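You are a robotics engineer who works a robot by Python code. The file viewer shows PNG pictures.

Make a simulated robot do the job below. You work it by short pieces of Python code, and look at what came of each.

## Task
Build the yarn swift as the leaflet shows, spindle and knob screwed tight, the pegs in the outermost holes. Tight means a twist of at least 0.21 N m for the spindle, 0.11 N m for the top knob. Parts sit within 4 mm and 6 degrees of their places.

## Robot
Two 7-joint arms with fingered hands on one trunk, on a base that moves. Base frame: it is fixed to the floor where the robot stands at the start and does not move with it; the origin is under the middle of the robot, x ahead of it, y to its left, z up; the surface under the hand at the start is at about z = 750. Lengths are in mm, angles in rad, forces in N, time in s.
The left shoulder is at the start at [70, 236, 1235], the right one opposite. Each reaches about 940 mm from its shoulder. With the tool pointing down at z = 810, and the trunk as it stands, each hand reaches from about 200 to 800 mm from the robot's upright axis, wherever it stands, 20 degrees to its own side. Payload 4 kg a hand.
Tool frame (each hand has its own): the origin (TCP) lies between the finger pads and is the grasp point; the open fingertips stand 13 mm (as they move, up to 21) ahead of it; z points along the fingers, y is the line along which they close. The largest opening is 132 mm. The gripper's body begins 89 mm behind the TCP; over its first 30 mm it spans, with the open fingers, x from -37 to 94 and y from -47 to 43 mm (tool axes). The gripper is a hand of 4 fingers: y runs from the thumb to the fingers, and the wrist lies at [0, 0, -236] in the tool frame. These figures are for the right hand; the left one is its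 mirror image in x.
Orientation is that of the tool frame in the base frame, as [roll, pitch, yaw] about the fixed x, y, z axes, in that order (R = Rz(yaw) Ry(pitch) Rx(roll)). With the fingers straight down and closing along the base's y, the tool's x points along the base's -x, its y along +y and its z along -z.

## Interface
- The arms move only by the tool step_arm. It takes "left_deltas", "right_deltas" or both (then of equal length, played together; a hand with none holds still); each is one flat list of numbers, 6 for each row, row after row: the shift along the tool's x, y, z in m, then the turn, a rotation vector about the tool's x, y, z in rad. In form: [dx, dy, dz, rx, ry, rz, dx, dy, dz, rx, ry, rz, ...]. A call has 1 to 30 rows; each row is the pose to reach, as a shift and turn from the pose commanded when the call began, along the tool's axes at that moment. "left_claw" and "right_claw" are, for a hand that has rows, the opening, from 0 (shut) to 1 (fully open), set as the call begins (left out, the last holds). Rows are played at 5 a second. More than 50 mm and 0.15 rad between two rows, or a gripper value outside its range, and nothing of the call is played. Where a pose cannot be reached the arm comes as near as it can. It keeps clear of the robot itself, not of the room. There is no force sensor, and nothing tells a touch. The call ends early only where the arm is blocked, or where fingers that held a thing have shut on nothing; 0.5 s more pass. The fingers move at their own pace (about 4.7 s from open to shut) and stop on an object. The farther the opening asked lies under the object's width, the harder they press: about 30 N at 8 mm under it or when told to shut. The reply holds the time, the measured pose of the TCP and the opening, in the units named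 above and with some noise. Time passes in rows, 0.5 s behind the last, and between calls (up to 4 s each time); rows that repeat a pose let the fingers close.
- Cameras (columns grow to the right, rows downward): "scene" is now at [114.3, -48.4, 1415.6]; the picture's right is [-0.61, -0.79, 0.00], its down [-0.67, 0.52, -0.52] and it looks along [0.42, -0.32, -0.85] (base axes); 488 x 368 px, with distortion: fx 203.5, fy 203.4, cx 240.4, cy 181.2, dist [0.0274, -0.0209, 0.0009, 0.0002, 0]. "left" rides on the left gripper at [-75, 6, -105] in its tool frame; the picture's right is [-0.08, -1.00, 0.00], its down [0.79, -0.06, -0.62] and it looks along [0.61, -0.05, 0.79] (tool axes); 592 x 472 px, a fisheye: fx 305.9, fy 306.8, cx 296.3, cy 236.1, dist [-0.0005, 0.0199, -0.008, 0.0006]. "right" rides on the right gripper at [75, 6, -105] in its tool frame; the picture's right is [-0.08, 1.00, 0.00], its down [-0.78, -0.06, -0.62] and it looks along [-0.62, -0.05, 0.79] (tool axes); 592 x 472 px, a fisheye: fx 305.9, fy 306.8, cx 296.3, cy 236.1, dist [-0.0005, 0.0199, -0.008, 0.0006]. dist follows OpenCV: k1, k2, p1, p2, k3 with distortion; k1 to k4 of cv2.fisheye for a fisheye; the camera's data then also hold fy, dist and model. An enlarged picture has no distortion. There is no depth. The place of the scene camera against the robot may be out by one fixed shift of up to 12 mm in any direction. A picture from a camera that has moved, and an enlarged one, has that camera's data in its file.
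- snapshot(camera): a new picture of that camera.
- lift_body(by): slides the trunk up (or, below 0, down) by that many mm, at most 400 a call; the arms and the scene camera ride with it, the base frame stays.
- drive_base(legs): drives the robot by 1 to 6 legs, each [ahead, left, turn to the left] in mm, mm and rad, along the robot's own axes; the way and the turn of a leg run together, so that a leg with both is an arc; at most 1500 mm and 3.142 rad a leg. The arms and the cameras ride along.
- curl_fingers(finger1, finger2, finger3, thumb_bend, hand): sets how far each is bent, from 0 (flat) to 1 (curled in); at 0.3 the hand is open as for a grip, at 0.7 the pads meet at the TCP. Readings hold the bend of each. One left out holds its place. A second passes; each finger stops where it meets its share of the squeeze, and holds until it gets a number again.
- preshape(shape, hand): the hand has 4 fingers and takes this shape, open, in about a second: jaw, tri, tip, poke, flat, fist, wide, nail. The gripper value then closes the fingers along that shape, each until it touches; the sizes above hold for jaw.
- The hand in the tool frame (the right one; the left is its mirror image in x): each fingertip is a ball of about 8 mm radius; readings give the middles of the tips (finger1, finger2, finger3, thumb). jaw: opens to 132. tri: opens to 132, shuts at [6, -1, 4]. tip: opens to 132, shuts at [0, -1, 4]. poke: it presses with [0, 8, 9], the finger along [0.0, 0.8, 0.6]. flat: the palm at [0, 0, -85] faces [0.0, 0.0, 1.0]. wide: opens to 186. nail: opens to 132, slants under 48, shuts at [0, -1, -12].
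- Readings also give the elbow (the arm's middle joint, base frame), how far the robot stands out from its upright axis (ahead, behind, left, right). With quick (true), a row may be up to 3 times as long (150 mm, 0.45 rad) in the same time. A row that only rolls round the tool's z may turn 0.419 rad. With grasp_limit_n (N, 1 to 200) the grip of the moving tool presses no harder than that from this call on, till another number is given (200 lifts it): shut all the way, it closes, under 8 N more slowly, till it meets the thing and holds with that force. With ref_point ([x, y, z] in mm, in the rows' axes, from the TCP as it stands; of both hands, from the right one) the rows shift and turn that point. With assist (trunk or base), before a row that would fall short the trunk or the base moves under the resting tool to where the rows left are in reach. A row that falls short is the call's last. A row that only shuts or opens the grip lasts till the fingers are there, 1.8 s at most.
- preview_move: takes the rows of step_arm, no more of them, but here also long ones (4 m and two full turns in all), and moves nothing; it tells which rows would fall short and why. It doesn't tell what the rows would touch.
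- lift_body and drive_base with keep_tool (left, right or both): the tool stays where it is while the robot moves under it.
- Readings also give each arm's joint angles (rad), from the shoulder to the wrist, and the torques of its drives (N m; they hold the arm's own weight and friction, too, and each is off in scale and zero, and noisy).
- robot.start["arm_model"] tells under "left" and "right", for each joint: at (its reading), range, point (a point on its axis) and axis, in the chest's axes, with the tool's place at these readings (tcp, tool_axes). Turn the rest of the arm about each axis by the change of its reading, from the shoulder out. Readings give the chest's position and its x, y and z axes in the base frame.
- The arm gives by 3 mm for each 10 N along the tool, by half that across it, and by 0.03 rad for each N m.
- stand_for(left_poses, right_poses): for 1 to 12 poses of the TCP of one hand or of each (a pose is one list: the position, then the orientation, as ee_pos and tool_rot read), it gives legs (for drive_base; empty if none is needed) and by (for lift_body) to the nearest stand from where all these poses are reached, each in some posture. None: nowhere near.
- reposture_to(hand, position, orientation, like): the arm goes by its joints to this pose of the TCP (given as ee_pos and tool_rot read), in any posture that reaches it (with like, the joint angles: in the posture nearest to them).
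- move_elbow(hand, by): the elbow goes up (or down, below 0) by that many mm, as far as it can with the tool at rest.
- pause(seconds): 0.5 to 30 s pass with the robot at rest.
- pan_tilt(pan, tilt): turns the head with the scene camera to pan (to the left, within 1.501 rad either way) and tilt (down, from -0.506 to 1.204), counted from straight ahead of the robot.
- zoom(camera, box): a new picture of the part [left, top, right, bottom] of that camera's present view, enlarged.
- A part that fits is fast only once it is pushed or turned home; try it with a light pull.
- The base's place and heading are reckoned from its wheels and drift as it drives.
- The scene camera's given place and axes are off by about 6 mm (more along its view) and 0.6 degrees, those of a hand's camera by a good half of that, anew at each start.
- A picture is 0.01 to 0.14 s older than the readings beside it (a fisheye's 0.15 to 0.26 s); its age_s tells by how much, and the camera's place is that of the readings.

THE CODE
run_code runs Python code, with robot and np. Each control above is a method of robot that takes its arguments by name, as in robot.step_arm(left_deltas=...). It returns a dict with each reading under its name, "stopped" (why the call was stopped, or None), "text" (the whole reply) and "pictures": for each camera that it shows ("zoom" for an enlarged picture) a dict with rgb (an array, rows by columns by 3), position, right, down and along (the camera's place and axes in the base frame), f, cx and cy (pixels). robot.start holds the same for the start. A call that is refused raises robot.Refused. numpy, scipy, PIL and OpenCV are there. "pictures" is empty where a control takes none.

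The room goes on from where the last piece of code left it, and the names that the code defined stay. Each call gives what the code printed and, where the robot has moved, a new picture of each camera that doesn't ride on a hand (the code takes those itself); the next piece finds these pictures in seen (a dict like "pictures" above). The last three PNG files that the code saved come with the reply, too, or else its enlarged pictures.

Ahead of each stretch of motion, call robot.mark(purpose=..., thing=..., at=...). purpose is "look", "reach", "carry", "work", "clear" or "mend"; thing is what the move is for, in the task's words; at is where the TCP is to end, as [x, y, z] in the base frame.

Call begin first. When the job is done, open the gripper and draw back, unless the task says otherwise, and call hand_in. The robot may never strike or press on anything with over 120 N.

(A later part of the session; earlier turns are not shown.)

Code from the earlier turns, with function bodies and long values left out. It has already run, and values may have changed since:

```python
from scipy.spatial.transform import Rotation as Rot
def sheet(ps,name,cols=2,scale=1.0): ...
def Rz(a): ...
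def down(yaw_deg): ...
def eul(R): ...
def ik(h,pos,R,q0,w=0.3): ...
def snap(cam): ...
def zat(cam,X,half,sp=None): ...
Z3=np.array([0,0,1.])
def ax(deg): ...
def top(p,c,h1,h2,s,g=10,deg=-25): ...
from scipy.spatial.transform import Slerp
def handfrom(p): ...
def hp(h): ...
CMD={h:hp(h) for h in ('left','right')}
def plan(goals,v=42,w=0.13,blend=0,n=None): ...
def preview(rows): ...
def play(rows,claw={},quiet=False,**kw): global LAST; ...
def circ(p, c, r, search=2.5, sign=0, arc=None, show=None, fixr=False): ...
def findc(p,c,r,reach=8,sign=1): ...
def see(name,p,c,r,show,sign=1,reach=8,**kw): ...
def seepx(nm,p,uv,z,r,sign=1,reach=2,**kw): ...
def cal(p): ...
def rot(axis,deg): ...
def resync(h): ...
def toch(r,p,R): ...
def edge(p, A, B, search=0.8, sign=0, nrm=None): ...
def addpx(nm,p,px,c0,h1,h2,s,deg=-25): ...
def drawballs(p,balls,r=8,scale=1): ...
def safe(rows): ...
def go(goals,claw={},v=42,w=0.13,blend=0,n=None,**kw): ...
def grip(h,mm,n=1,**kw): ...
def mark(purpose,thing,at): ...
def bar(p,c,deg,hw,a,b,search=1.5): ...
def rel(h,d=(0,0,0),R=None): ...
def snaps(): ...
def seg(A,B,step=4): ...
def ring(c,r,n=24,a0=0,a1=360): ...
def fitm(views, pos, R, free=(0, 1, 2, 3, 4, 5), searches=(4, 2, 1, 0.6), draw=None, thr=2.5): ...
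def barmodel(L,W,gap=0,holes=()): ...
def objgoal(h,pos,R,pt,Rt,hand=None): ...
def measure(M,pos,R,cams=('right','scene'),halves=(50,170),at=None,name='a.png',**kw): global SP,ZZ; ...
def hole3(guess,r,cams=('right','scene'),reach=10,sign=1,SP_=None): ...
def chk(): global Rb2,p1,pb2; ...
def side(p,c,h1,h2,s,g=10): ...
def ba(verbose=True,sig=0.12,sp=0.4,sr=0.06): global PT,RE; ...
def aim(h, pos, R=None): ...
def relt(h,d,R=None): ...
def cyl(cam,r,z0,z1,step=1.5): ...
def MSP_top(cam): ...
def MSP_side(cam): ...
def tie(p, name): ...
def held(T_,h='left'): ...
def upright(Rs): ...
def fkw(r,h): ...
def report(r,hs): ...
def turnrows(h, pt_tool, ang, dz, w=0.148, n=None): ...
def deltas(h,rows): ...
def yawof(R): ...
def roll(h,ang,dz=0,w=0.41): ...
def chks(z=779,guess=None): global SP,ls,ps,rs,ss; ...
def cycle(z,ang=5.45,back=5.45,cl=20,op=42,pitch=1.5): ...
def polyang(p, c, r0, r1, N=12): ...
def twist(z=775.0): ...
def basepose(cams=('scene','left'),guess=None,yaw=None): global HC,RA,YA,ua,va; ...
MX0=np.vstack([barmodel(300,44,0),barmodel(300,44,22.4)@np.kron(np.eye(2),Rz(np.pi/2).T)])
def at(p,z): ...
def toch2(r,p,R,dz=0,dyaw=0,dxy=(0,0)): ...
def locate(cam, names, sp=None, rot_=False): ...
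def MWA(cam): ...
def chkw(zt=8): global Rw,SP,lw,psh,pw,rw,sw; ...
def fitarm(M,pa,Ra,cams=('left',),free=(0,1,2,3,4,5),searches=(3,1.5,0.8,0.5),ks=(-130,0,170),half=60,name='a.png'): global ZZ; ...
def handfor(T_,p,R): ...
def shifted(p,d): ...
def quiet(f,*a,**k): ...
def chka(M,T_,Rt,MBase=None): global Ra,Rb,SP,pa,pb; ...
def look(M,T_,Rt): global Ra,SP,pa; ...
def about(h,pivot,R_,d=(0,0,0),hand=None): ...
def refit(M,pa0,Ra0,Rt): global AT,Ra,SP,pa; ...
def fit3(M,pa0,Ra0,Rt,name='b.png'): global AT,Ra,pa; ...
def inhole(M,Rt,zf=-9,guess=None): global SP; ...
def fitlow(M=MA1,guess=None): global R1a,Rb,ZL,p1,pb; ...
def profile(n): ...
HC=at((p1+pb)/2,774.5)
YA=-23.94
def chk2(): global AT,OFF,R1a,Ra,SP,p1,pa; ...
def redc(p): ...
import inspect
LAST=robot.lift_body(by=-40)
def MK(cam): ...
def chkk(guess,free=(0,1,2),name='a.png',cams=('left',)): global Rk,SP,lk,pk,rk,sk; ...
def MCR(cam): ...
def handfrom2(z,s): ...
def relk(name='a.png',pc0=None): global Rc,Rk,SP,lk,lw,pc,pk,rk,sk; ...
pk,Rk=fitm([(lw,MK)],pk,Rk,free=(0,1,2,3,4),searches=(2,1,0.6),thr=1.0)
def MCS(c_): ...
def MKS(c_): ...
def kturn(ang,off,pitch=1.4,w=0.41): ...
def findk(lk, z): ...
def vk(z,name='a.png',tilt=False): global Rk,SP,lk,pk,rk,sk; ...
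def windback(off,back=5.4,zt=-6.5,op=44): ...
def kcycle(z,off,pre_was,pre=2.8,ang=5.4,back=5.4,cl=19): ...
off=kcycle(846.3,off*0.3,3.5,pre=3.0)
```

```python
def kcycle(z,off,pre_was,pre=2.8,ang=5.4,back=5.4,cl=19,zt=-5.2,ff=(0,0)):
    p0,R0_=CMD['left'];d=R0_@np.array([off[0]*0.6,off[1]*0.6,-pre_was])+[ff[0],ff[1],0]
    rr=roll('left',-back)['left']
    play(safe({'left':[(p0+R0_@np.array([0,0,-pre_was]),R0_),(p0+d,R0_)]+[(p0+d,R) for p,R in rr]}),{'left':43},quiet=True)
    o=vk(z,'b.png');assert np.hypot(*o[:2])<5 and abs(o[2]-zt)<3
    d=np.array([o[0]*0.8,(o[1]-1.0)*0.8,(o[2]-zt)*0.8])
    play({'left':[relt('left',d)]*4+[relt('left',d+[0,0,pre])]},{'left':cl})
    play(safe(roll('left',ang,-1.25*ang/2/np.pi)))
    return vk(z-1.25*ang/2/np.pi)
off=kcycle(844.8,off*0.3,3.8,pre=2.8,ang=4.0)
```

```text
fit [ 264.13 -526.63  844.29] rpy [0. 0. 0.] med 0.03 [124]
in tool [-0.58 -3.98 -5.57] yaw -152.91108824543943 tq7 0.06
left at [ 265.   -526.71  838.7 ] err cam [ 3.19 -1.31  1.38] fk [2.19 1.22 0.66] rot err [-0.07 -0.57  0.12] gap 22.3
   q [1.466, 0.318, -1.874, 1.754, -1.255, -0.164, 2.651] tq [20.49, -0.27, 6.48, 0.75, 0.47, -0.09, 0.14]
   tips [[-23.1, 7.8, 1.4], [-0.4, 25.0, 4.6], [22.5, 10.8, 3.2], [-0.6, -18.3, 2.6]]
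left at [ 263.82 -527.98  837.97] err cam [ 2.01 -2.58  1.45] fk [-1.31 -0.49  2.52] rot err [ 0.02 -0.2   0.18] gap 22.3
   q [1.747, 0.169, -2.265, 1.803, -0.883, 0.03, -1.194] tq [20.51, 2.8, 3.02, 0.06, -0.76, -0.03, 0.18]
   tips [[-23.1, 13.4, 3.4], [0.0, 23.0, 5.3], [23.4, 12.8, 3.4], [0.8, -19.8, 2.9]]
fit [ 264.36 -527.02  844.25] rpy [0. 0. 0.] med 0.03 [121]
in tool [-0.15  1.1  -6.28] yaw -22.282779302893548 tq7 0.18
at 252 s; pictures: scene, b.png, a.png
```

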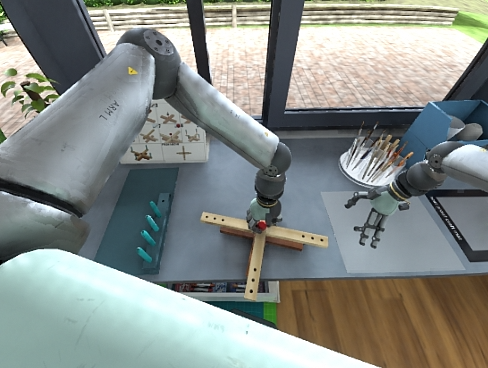

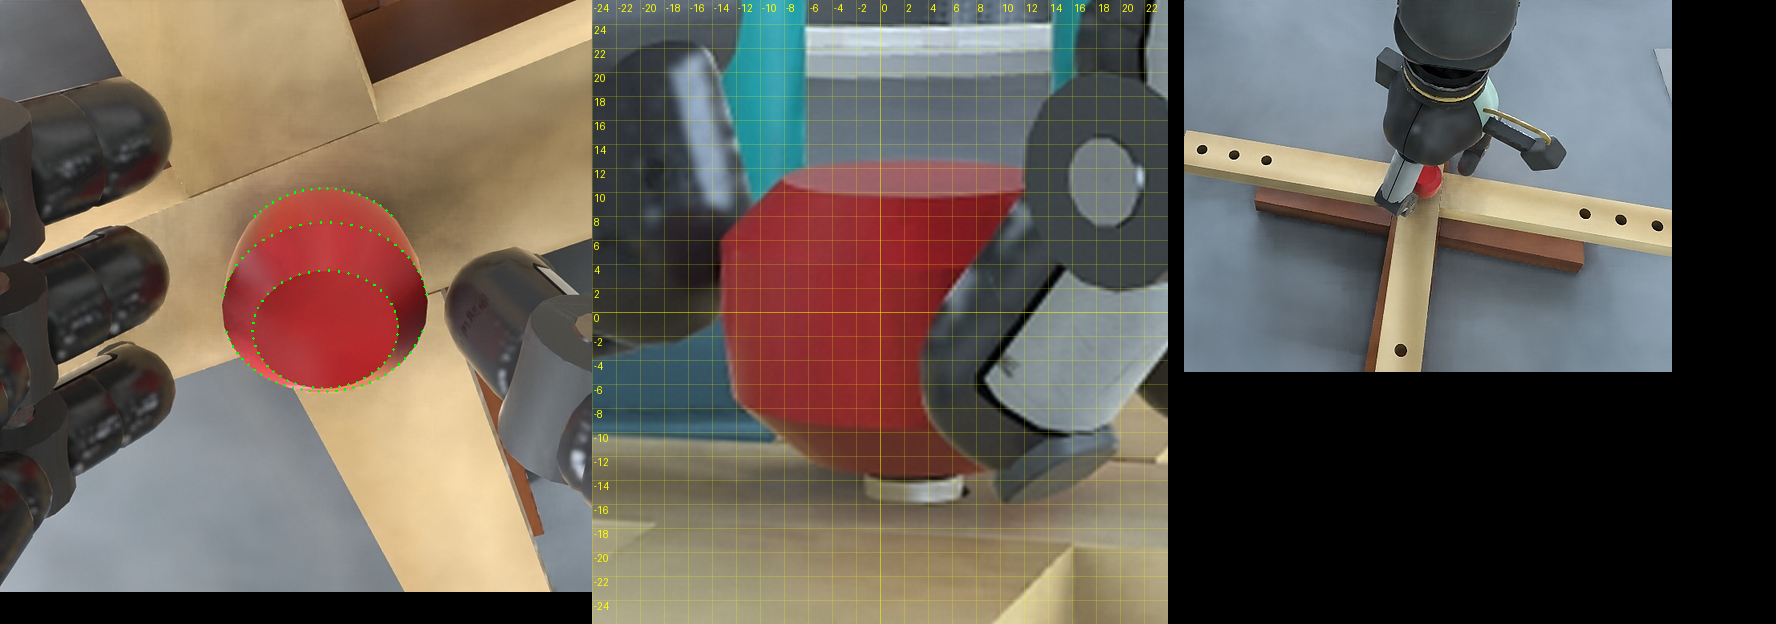

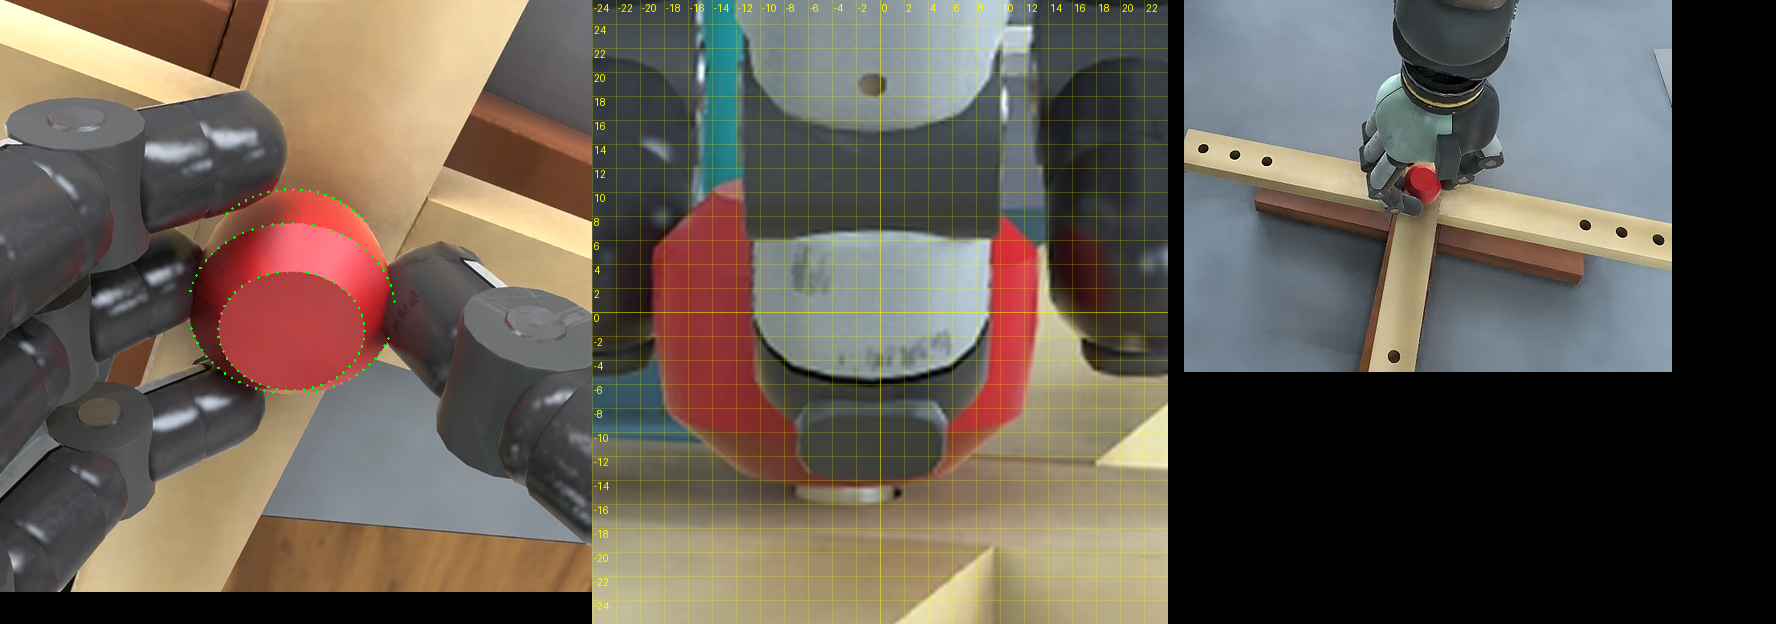

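```python
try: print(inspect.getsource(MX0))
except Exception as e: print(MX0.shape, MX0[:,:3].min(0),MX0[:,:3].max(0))
play(safe(roll('left',1.4,-1.25*1.4/2/np.pi)))
off=vk(843.8)
```

```text
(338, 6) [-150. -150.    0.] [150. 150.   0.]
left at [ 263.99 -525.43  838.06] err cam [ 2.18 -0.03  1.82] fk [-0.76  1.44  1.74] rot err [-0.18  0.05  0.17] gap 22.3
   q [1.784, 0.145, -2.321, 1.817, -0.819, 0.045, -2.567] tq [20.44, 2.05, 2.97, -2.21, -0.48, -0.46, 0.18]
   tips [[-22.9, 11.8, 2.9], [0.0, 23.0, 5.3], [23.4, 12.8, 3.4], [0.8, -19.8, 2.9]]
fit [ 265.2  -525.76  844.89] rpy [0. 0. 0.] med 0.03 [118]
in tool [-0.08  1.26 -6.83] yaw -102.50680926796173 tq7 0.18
at 253 s; pictures: scene, a.png
```

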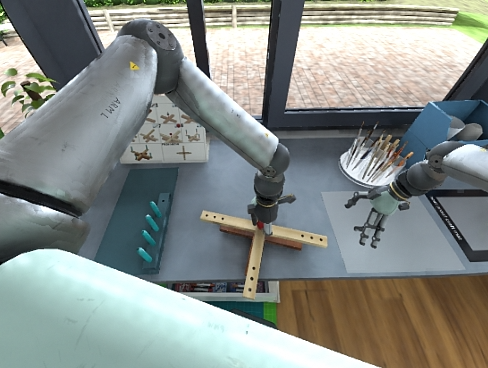

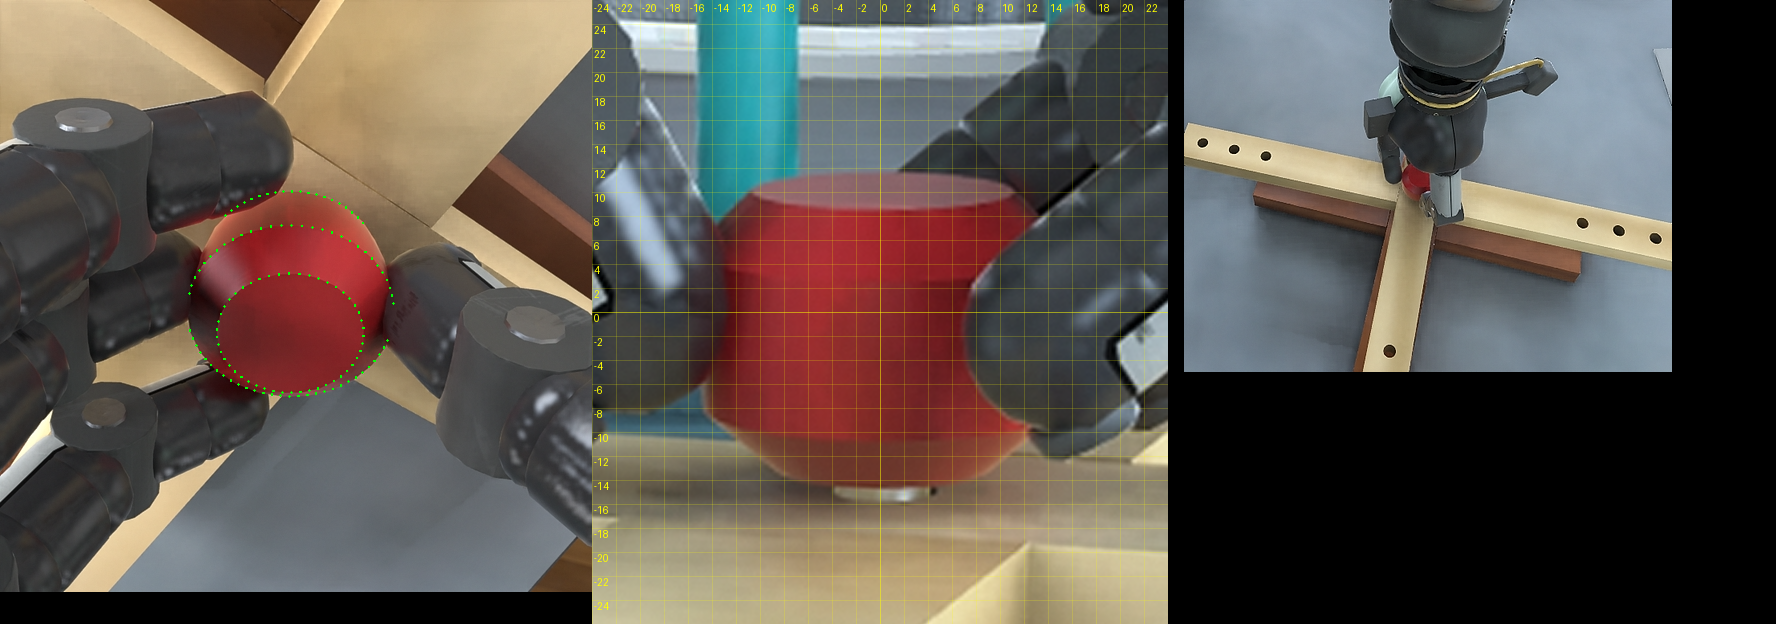

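```python
BW=np.sort(np.unique(np.round(np.abs(MX0[:,1]),1),return_counts=True)[0][np.argsort(-np.unique(np.round(np.abs(MX0[:,1]),1),return_counts=True)[1])[:1]])[0];print('half width',BW)
MBV=np.vstack([seg((-BW,-150,0),(-BW,-30,0),3),seg((-BW,150,0),(-BW,30,0),3),seg((-BW,150,0),(0,150,0),2),seg((-BW,-150,0),(0,-150,0),2),seg((-30,BW,0),(-150,BW,0),3)])
MAV=np.vstack([seg((-220,s*17,0),(-50,s*17,0),4) for s in (1,-1)]+[seg((17,g*220,0),(17,g*70,0),4) for g in (1,-1)]+[ring((x_*a_,x_*b_,0),4.8,12) for x_ in (140,170,200) for a_,b_ in ((-1,0),(0,1),(0,-1))])
def swpose(c_,yb,ya,draw=None,se=(8,4,2,1)):
    global HC,YA,YR,CA
    s_=zat('scene',at(c_,790),240)
    p,R=quiet(fitm,[(s_,MBV)],at(c_,774.5),Rz(np.radians(yb)),free=(0,1,5),searches=se,thr=1.5,draw=draw)
    p2,R2=quiet(fitm,[(s_,MAV)],at(c_,818.7),Rz(np.radians(ya)),free=(0,1,5),searches=se,thr=1.5,draw=draw)
    HC=p;YA=np.degrees(eul(R)[2]);YR=np.degrees(eul(R2)[2]);CA=p2
    print('base',p,'yaw %.2f'%YA,'arms',p2,'yaw %.2f'%YR)
dr=[];swpose(pk,-37,-37,dr);sheet(dr,'c.png',scale=1.5)
off=kcycle(844.0,off*0.3,2.8,pre=3.2,ang=1.3,back=4.4,cl=17)
swpose(HC,YA,YR)
```

```text
half width 22.0
base [ 263.14 -528.95  774.5 ] yaw -40.56 arms [ 266.6  -525.58  818.7 ] yaw -39.38
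fit [ 265.05 -523.08  844.32] rpy [0. 0. 0.] med 0.02 [126]
in tool [-2.8  -3.38 -5.81] yaw 149.8876083204811 tq7 0.15
left at [ 265.95 -522.21  837.56] err cam [ 4.08 -0.9   1.23] fk [2.65 2.86 0.51] rot err [-0.07 -0.27  0.33] gap 21.7
   q [1.475, 0.328, -1.895, 1.768, -1.236, -0.159, 1.655] tq [19.34, -0.52, 6.2, 1.73, 0.65, -0.07, 0.1]
   tips [[-22.6, 4.5, -0.3], [0.0, 25.2, 6.2], [23.6, 8.4, 1.5], [-0.4, -17.5, 2.7]]
left at [ 264.93 -526.79  837.46] err cam [ 3.05 -5.48  1.39] fk [ 2.41 -1.1   1.58] rot err [ 0.04 -0.41  0.44] gap 21.3
   q [1.614, 0.271, -2.068, 1.791, -1.084, -0.065, 0.424] tq [18.19, 0.01, 4.25, 2.7, -0.31, 0.5, 0.15]
   tips [[-22.6, 8.7, 2.1], [-0.1, 24.7, 5.6], [21.9, 11.9, 3.4], [0.2, -19.1, 3.3]]
fit [ 262.29 -526.47  843.82] rpy [0. 0. 0.] med 0.04 [117]
in tool [ 0.35  2.59 -6.39] yaw 75.3785039278195 tq7 0.15
base [ 258.22 -530.89  774.5 ] yaw -41.09 arms [ 262.03 -527.23  818.7 ] yaw -39.89
at 259 s; pictures: scene, c.png, b.png, a.png
```

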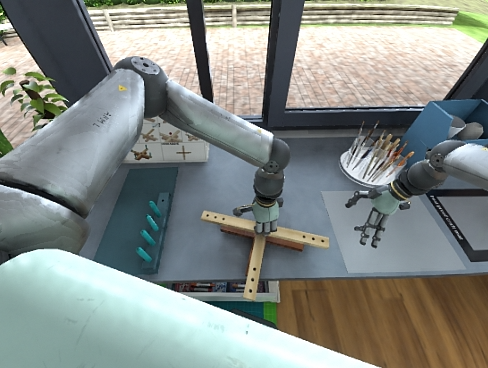

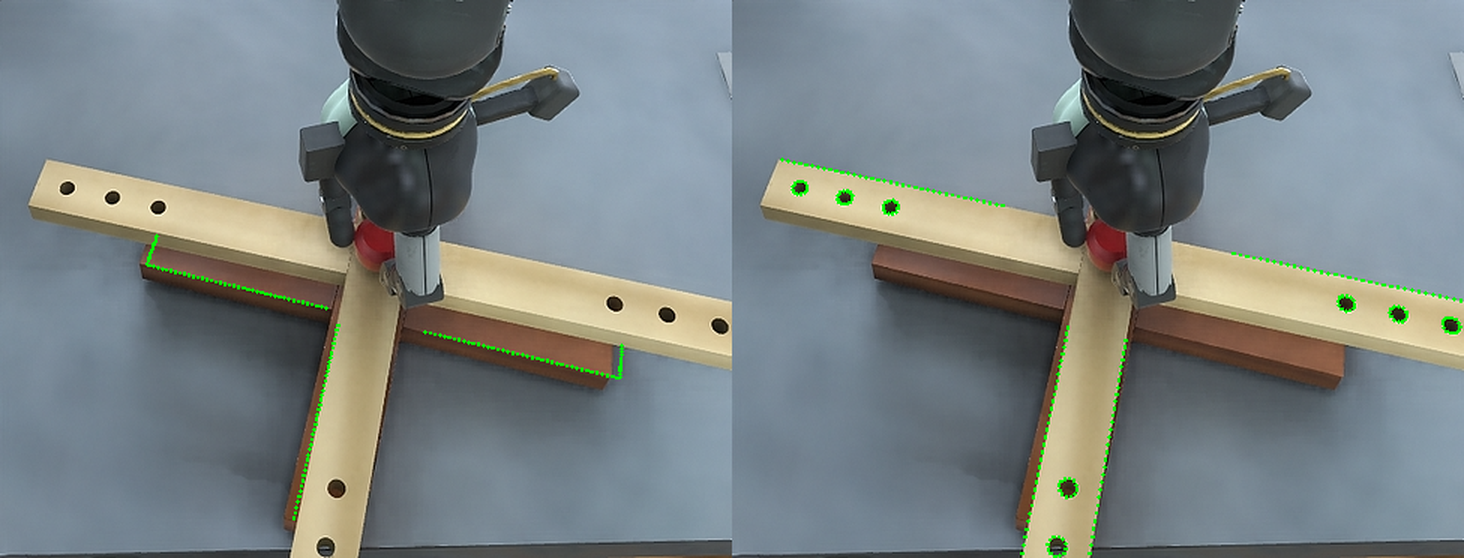

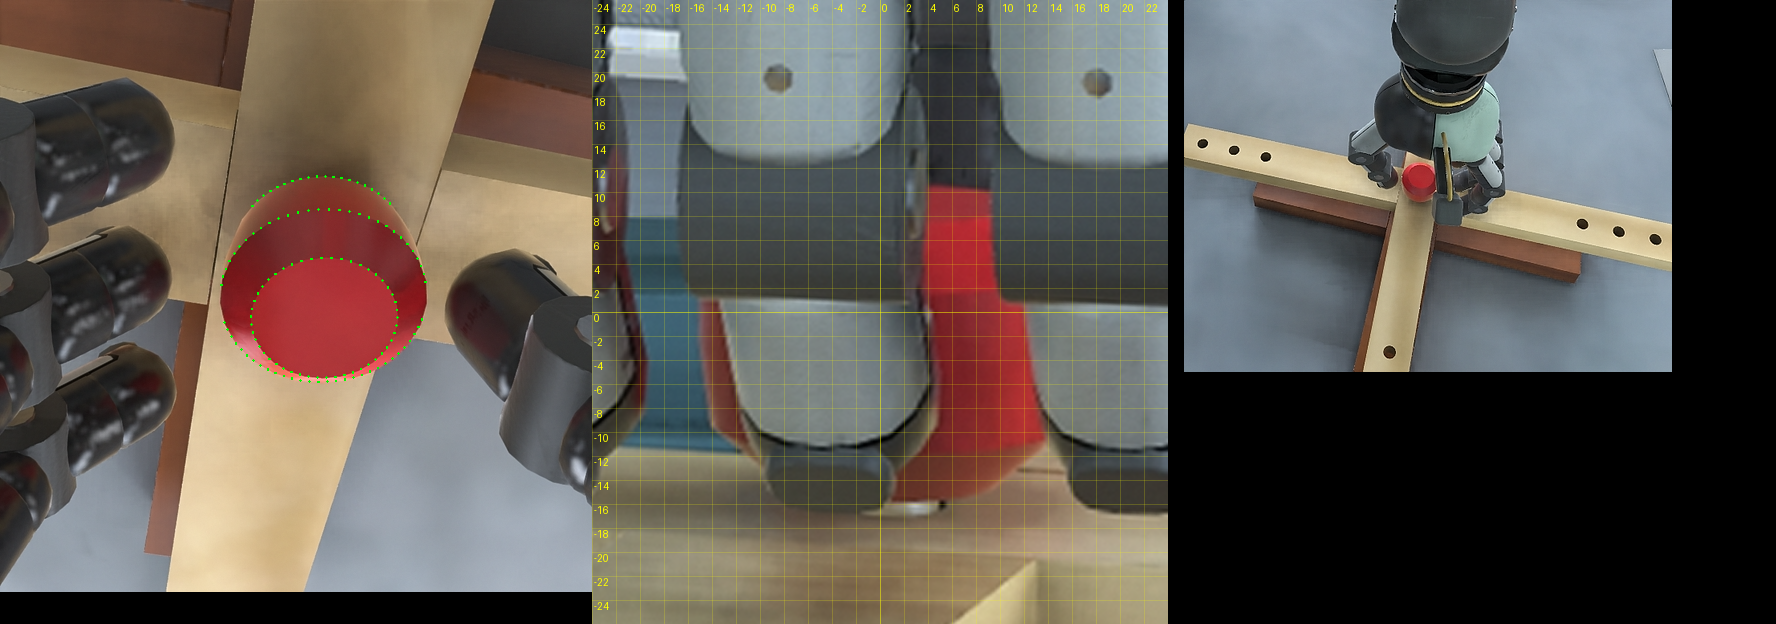

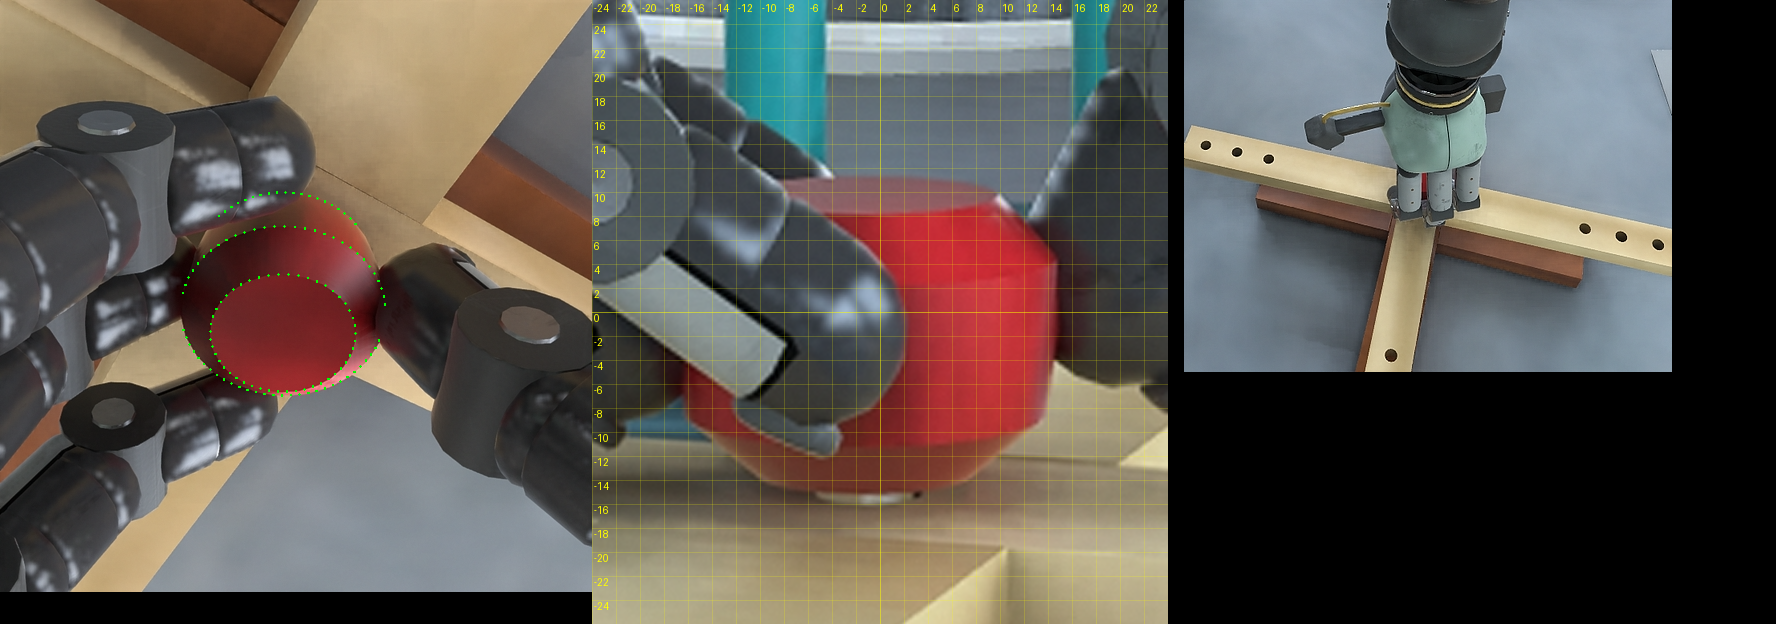

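```python
def nudge(ang):
    p0,R0_=CMD['left'];ss=(0.55,1.0) if ang>0.2 else (1.0,)
    play(safe({'left':[(p0+R0_[:,2]*1.25*ang*x/2/np.pi,R0_@Rz(ang*x)) for x in ss]}),quiet=True)
    y0=YR;swpose(CA,YA,YR,se=(12,6,3,1.5));print('  cmd yaw %.1f'%yawof(CMD['left'][1]),'tq',LAST['left_joint torques'],'tips',LAST['left_fingertips']);return YR-y0
for i in range(5):
    dy=nudge(0.5)
    if abs(dy)>2 or LAST['left_joint torques'][6]<0.0: break
off=vk(843.6)
```

```text
base [ 257.76 -527.99  774.5 ] yaw -41.49 arms [ 261.48 -524.46  818.7 ] yaw -40.27
  cmd yaw 46.3 tq [18.09, 0.37, 3.49, 1.49, -0.5, 0.48, 0.08] tips [[-22.6, 8.7, 2.1], [0.1, 24.6, 6.4], [21.9, 11.9, 3.4], [0.2, -19.1, 3.3]]
base [ 266.34 -528.69  774.5 ] yaw -42.05 arms [ 261.54 -522.11  818.7 ] yaw -42.86
  cmd yaw 17.6 tq [20.07, 0.06, 3.96, -0.6, -0.2, -0.06, -0.01] tips [[-22.8, 7.9, 2.2], [-0.6, 25.3, 6.2], [22.6, 9.6, 2.2], [-0.1, -18.2, 2.9]]
fit [ 262.64 -520.7   843.25] rpy [0. 0. 0.] med 0.02 [116]
in tool [-0.43  2.68 -6.87] yaw 18.170757019115538 tq7 -0.01
at 261 s; pictures: scene, a.png
```

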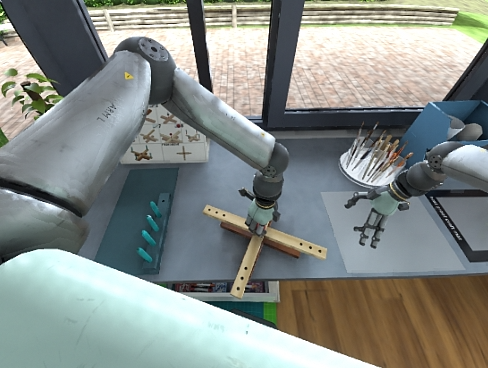

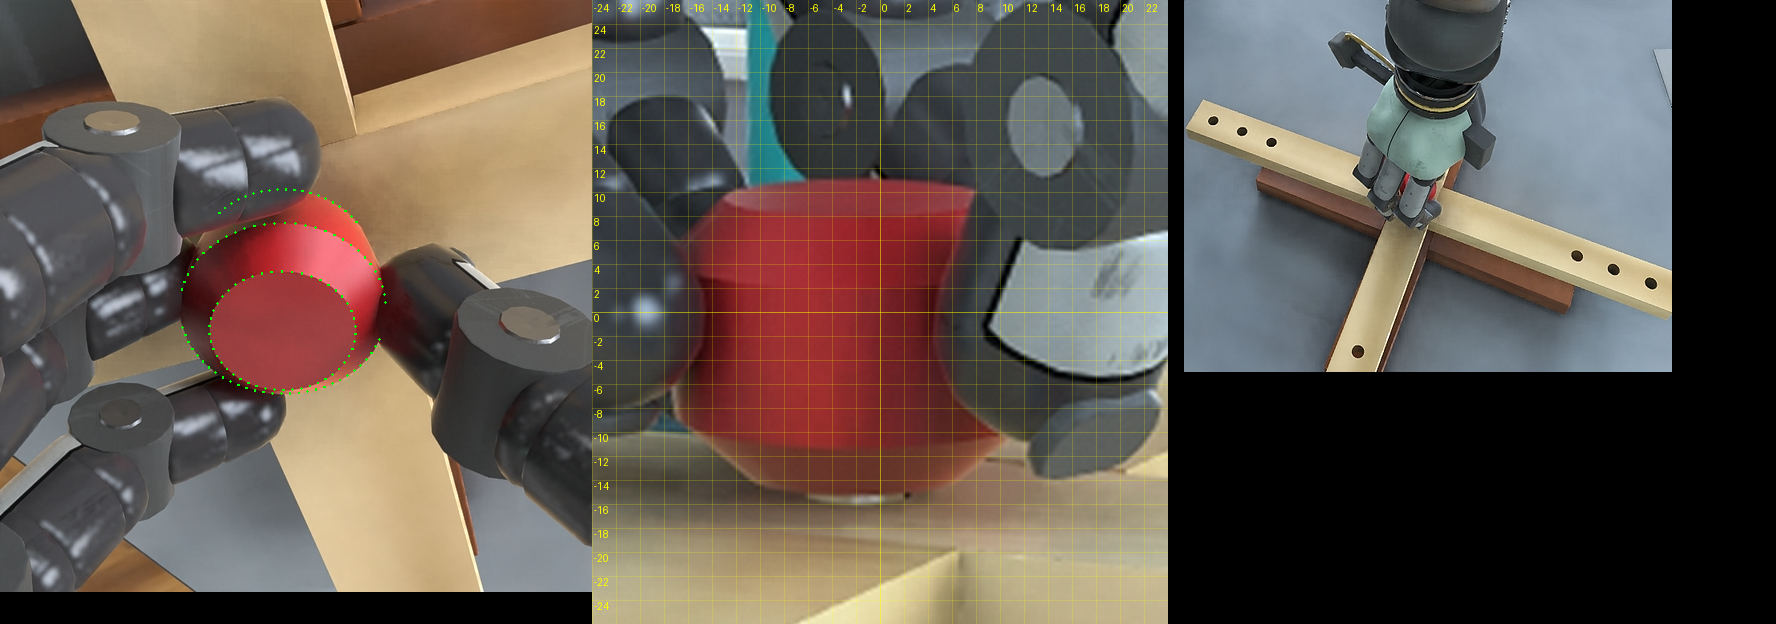

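```python
dr=[];swpose(np.array([262,-522,0.]),-51,-50,dr,se=(12,8,4,2,1));sheet(dr,'c.png',scale=1.5)
ub,vb=ax(YA)
# right hand orientation: tool x outward along the bar (-vb), tilted 12 deg outward
def RRof(vv,tilt):
    zt=-np.cos(np.radians(tilt))*Z3+np.sin(np.radians(tilt))*vv;xt=-np.cos(np.radians(tilt))*vv-np.sin(np.radians(tilt))*Z3
    return np.c_[xt,np.cross(zt,xt),zt]
R_st=RRof(vb,12);print(R_st,CMD['right'][1])
G=at(CA-132*vb,773.0)
rows=plan({'right':[(G-R_st[:,2]*85,R_st)]},v=40,w=0.12)
for p,R in rows['right']: print(p)
preview({'right':rows['right']+[(G,R_st)]})
q0=np.array(LAST['left_joint angles'])
for a_ in (0,90,180,270):
    p=at(CA+200*ax(YR+a_)[0],858);q,e=ik('left',*toch2(LAST,p,down(-23),0),q0);print(a_,p,np.round(q,2),round(e,1))
SP=snaps();sheet([SP['left'],SP['right']],'a.png')
```

```text
base [ 261.76 -519.68  774.5 ] yaw -49.44 arms [ 261.89 -520.15  818.7 ] yaw -48.64
[[-0.74 -0.65  0.16]
 [-0.64  0.76  0.14]
 [-0.21 -0.   -0.98]] [[-0.39 -0.9   0.18]
 [-0.82  0.43  0.38]
 [-0.42 -0.   -0.91]]
[ 152.02 -807.13  841.07]
[ 151.43 -778.16  843.38]
[ 150.65 -739.53  846.44]
[ 149.87 -700.9   849.51]
[ 149.08 -662.28  852.58]
[ 148.5  -633.31  854.88]
[ 148.22 -619.79  855.96]
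[ 148.18 -617.47  856.14]
every row is in reach
right fingertips at the last pose, as now bent (base frame): [[77.0, -544.0, 780.0], [136.0, -572.0, 768.0], [113.0, -516.0, 789.0], [192.0, -638.0, 770.0]]
0 [ 394.05 -670.27  858.  ] [ 1.71 -0.14 -2.57  0.97 -0.7   0.64 -1.45] 0.0
90 [ 412.   -387.99  858.  ] [ 1.95  0.6  -2.57  1.94 -0.75  0.05 -1.59] 0.0
180 [ 129.73 -370.04  858.  ] [ 1.73  0.09 -2.24  2.4  -0.97 -0.34 -0.64] 0.0
270 [ 111.77 -652.31  858.  ] [ 1.76 -0.35 -2.2   1.43 -0.9   0.27 -0.98] 0.0
at 261 s; pictures: scene, c.png, a.png
```

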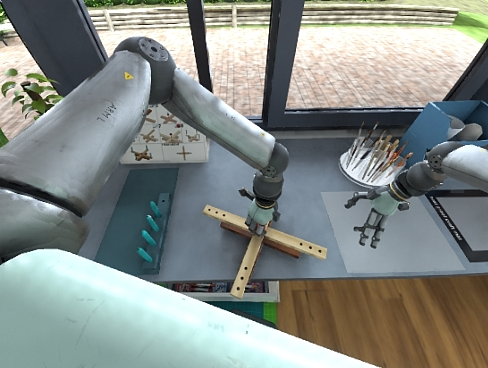

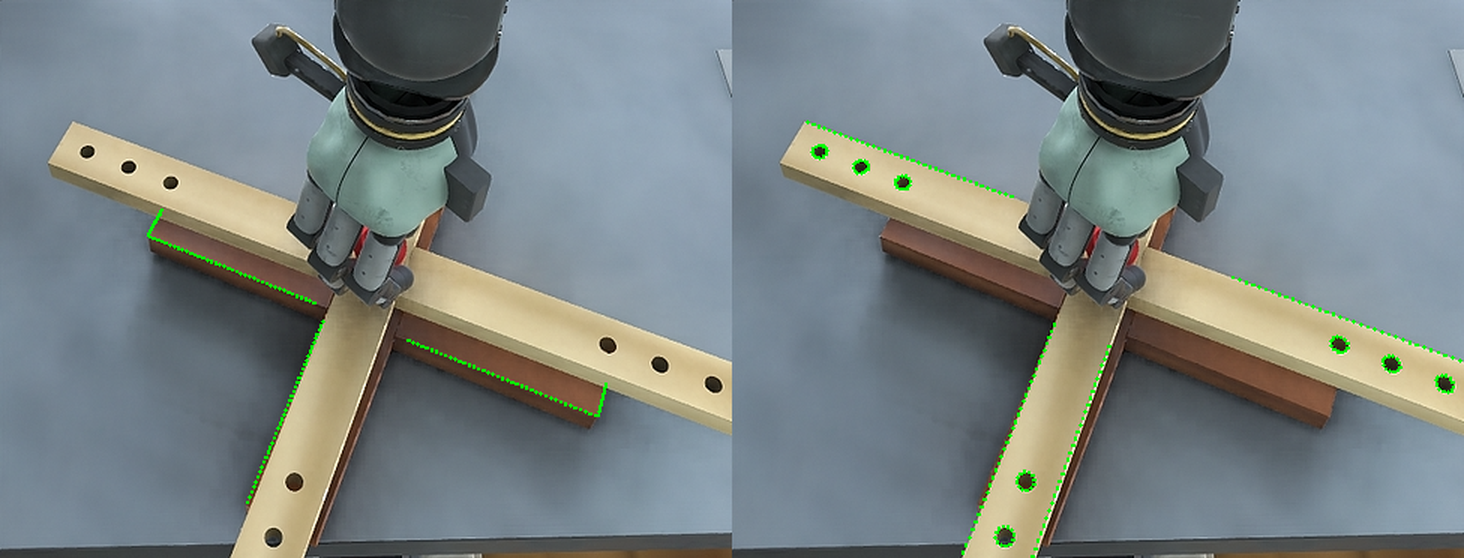

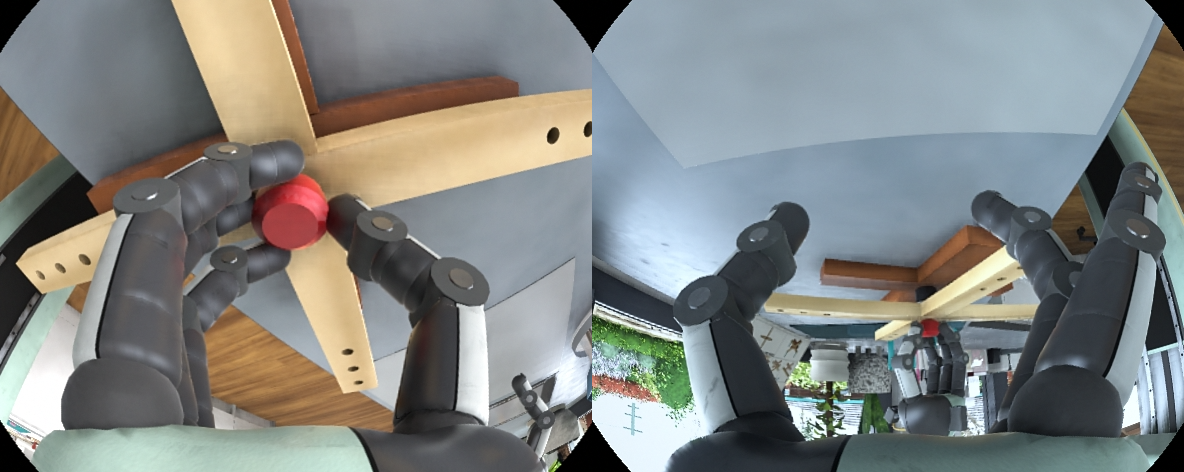

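```python
mark('reach','base bar (to steady the base)',G)
pr,Rr=CMD['right'];A_=G-R_st[:,2]*85
mid=Slerp([0,1],Rot.from_matrix([Rr,R_st]))(0.4).as_matrix()
go({'right':[(at(pr+0.35*(A_-pr),860),mid),(A_,R_st)]},{'right':72},v=42,w=0.13,blend=15)
SP=snaps();s_=zat('scene',at(G,800),170,SP['scene']);r_=zat('right',at(G,800),110,SP['right'])
im=top(cal(r_),at(G,818.7),70,100,4,10,deg=YA)
sheet([SP['right'],s_,im],'a.png',cols=3)
```

```text
right at [ 149.46 -615.59  856.4 ] err cam [1.28 1.88 0.26] fk [1.39 3.01 1.69] rot err [ 0.03 -0.14  0.11] gap 71.4
   q [1.454, 0.639, -1.841, 2.0, -1.089, -0.195, -0.164] tq [16.24, 1.47, 6.5, 1.86, 0.51, 0.0, 0.05]
   tips [[23.2, 102.6, -11.5], [1.5, 41.9, 6.2], [-23.0, 100.4, -11.5], [0.2, -45.2, 3.3]]
at 263 s; pictures: scene, a.png
```

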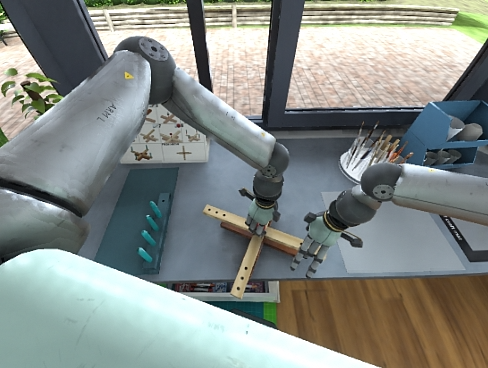

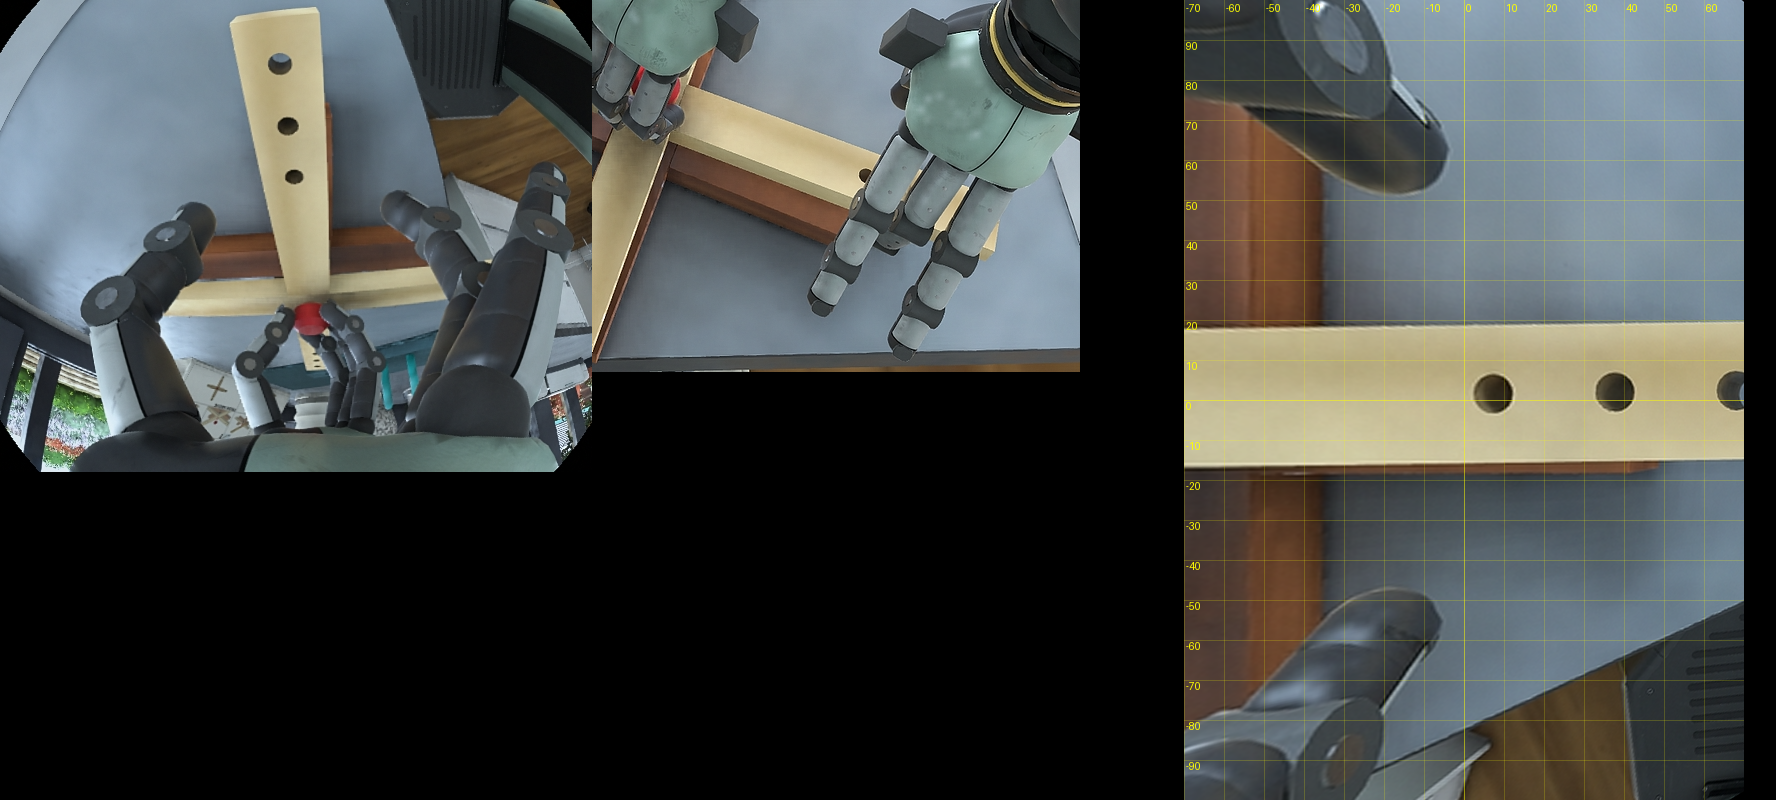

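```python
t,R=hp('right');g=aim('right',at(G,771.5)+0.3*ub)
rows=plan({'right':[g]},v=28)
play(safe(rows),{'right':62})
SP=snaps();r_=zat('right',at(G,770),60,SP['right'])
sheet([SP['right'],zat('scene',at(G,800),170,SP['scene']),zat('left',at(G,790),90,SP['left'])],'a.png',cols=3)
```

```text
right at [ 164.25 -606.95  772.22] err cam [3.74 1.14 0.98] fk [2.75 1.86 3.26] rot err [ 0.06 -0.05  0.18] gap 62.0
   q [1.311, 0.546, -1.915, 1.81, -0.944, -0.272, -0.295] tq [16.65, 0.97, 6.81, 2.59, 0.52, 0.15, 0.14]
   tips [[23.3, 99.1, -8.7], [-0.1, 38.8, 5.7], [-22.6, 102.8, -11.9], [0.9, -40.1, 3.1]]
at 265 s; pictures: scene, a.png
```

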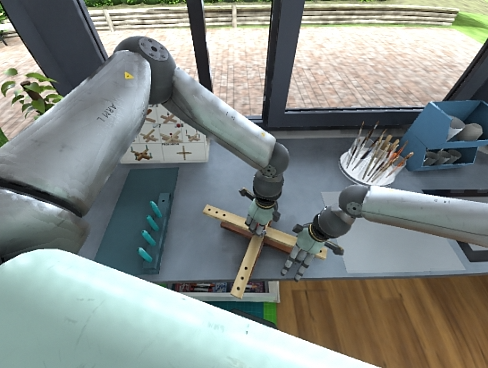

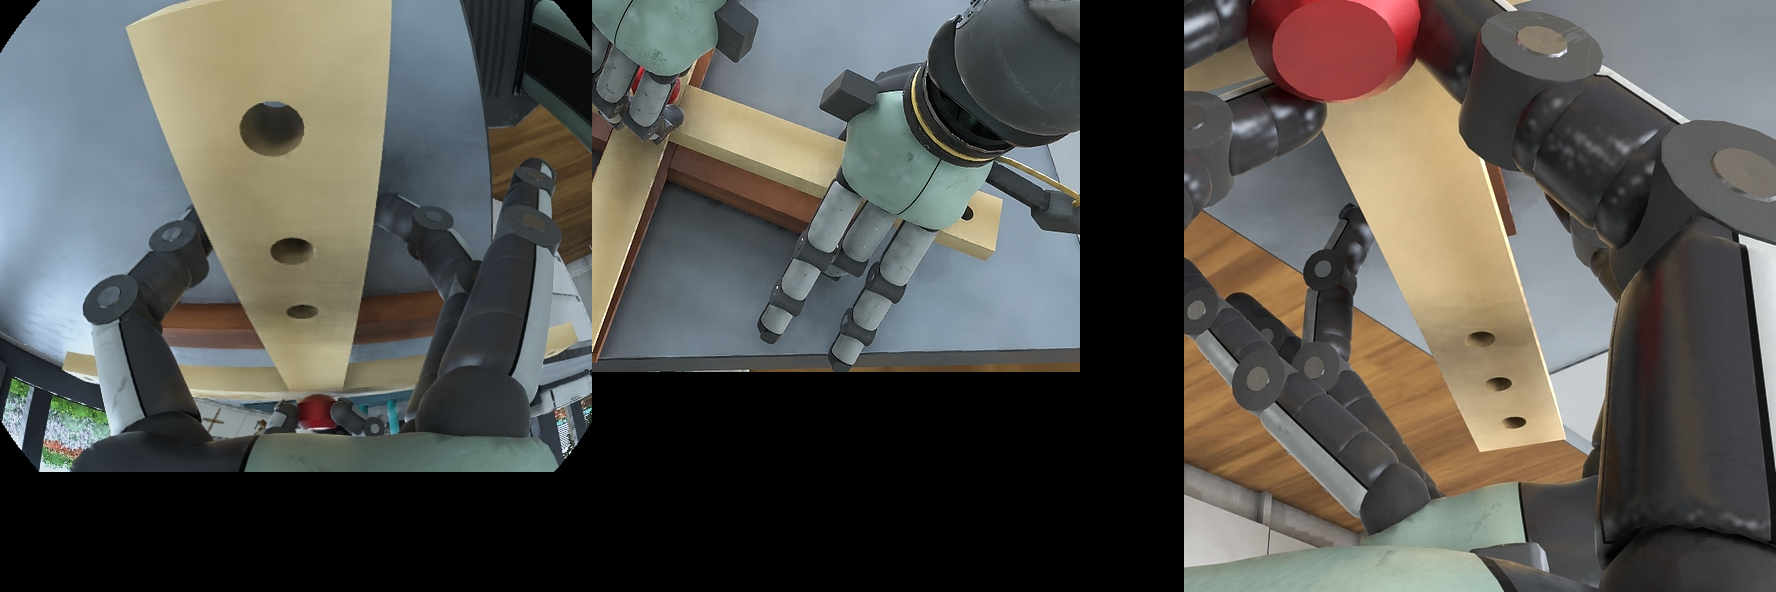

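```python
play({'right':[CMD['right']]*4},{'right':37})
def kang():
    SP_=snap('left');t,R=handfrom(SP_);l_=zat('left',t-[0,0,0],30,SP_);p_,R_=quiet(fitm,[(l_,MK)],findk(l_,843.5),np.eye(3),free=(0,1),searches=(3,1.5),thr=1.0);p_,R_=quiet(fitm,[(l_,MK)],p_,np.eye(3),free=(0,1,2),searches=(1.5,1,0.6),thr=1.0)
    a1=polyang(l_,p_,10.6,11.5,24);a2=polyang(l_,p_-[0,0,5],15.5,16.6,24);print('   knob polygon',a1,a2,'hand yaw %.1f'%yawof(R),'in tool',R.T@(p_-t))
kang();swpose(CA,YA,YR)
r_=robot.snapshot(camera='left');print([k for k in r_.keys()])
mark('work','top knob',CMD['left'][0])
dy=nudge(0.17);kang()
```

```text
right at [ 164.2  -606.87  772.12] err cam [3.68 1.22 0.88] fk [1.91 2.68 2.5 ] rot err [ 0.09 -0.03  0.21] gap 40.4
   q [1.309, 0.546, -1.915, 1.81, -0.944, -0.271, -0.295] tq [18.49, 1.31, 6.8, 2.43, 0.63, -0.08, 0.1]
   tips [[23.5, 81.2, 2.2], [0.1, 27.5, 4.6], [-23.6, 87.7, -1.3], [0.0, -29.0, 3.1]]
   knob polygon 0.5 0.5 hand yaw 18.1 in tool [-0.96  1.64 -7.93]
base [ 261.52 -521.47  774.5 ] yaw -48.31 arms [ 262.67 -521.01  818.7 ] yaw -47.62
['stopped', 'text', 'taken', 'pictures']
base [ 262.03 -521.14  774.5 ] yaw -48.31 arms [ 262.82 -520.99  818.7 ] yaw -47.69
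  cmd yaw 7.9 tq [21.8, 0.55, 5.19, -0.26, -0.04, -0.06, -0.04] tips [[-22.2, 9.7, 2.0], [-0.1, 22.2, 5.7], [23.3, 12.4, 2.7], [0.4, -19.6, 3.0]]
   knob polygon 14.0 0.0 hand yaw 8.4 in tool [-0.16  1.32 -8.87]
at 267 s; pictures: scene, 1413_zoom.png, 1418_zoom.png, 1420_zoom.png
```

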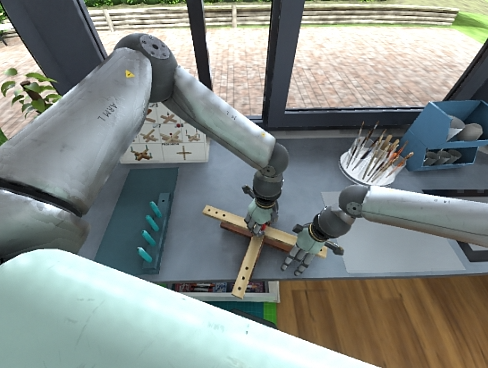

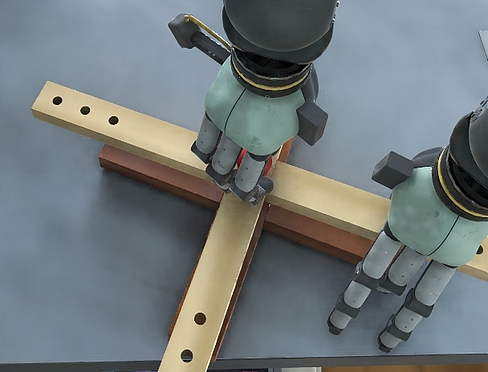

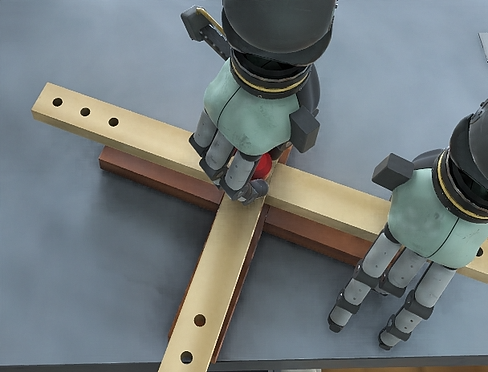

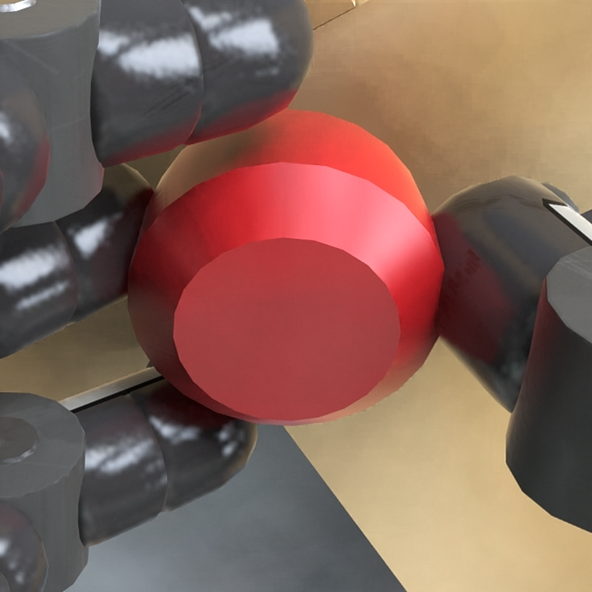

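```python
play({'left':[rel('left',[0,0,2.5])]*3},{'left':12});kang()
dy=nudge(0.17);kang()
```

```text
left at [ 264.19 -523.21  835.78] err cam [ 2.31 -1.9  -2.56] fk [ 2.08 -0.59 -2.01] rot err [-0.19 -0.14  0.4 ] gap 15.9
   q [1.728, 0.192, -2.244, 1.81, -0.906, 0.007, -0.674] tq [23.21, 1.34, 5.98, 0.71, -0.47, 0.19, 0.08]
   tips [[-24.0, 2.7, 0.7], [0.4, 25.1, 6.9], [23.1, 8.8, 3.4], [0.2, -17.8, 2.3]]
   knob polygon 0.0 0.0 hand yaw 8.3 in tool [-0.53  3.11 -8.55]
base [ 262.79 -521.15  774.5 ] yaw -48.44 arms [ 263.48 -521.05  818.7 ] yaw -47.93
  cmd yaw -1.8 tq [22.65, 1.9, 5.66, 0.0, -0.56, 0.08, -0.06] tips [[-22.8, 5.1, 2.8], [0.0, 23.8, 6.8], [23.2, 9.4, 1.9], [-0.2, -19.4, 3.7]]
   knob polygon 7.0 7.0 hand yaw -1.0 in tool [-0.46  2.45 -8.12]
at 269 s; pictures: scene, 1425_zoom.png, 1429_zoom.png, 1431_zoom.png
```

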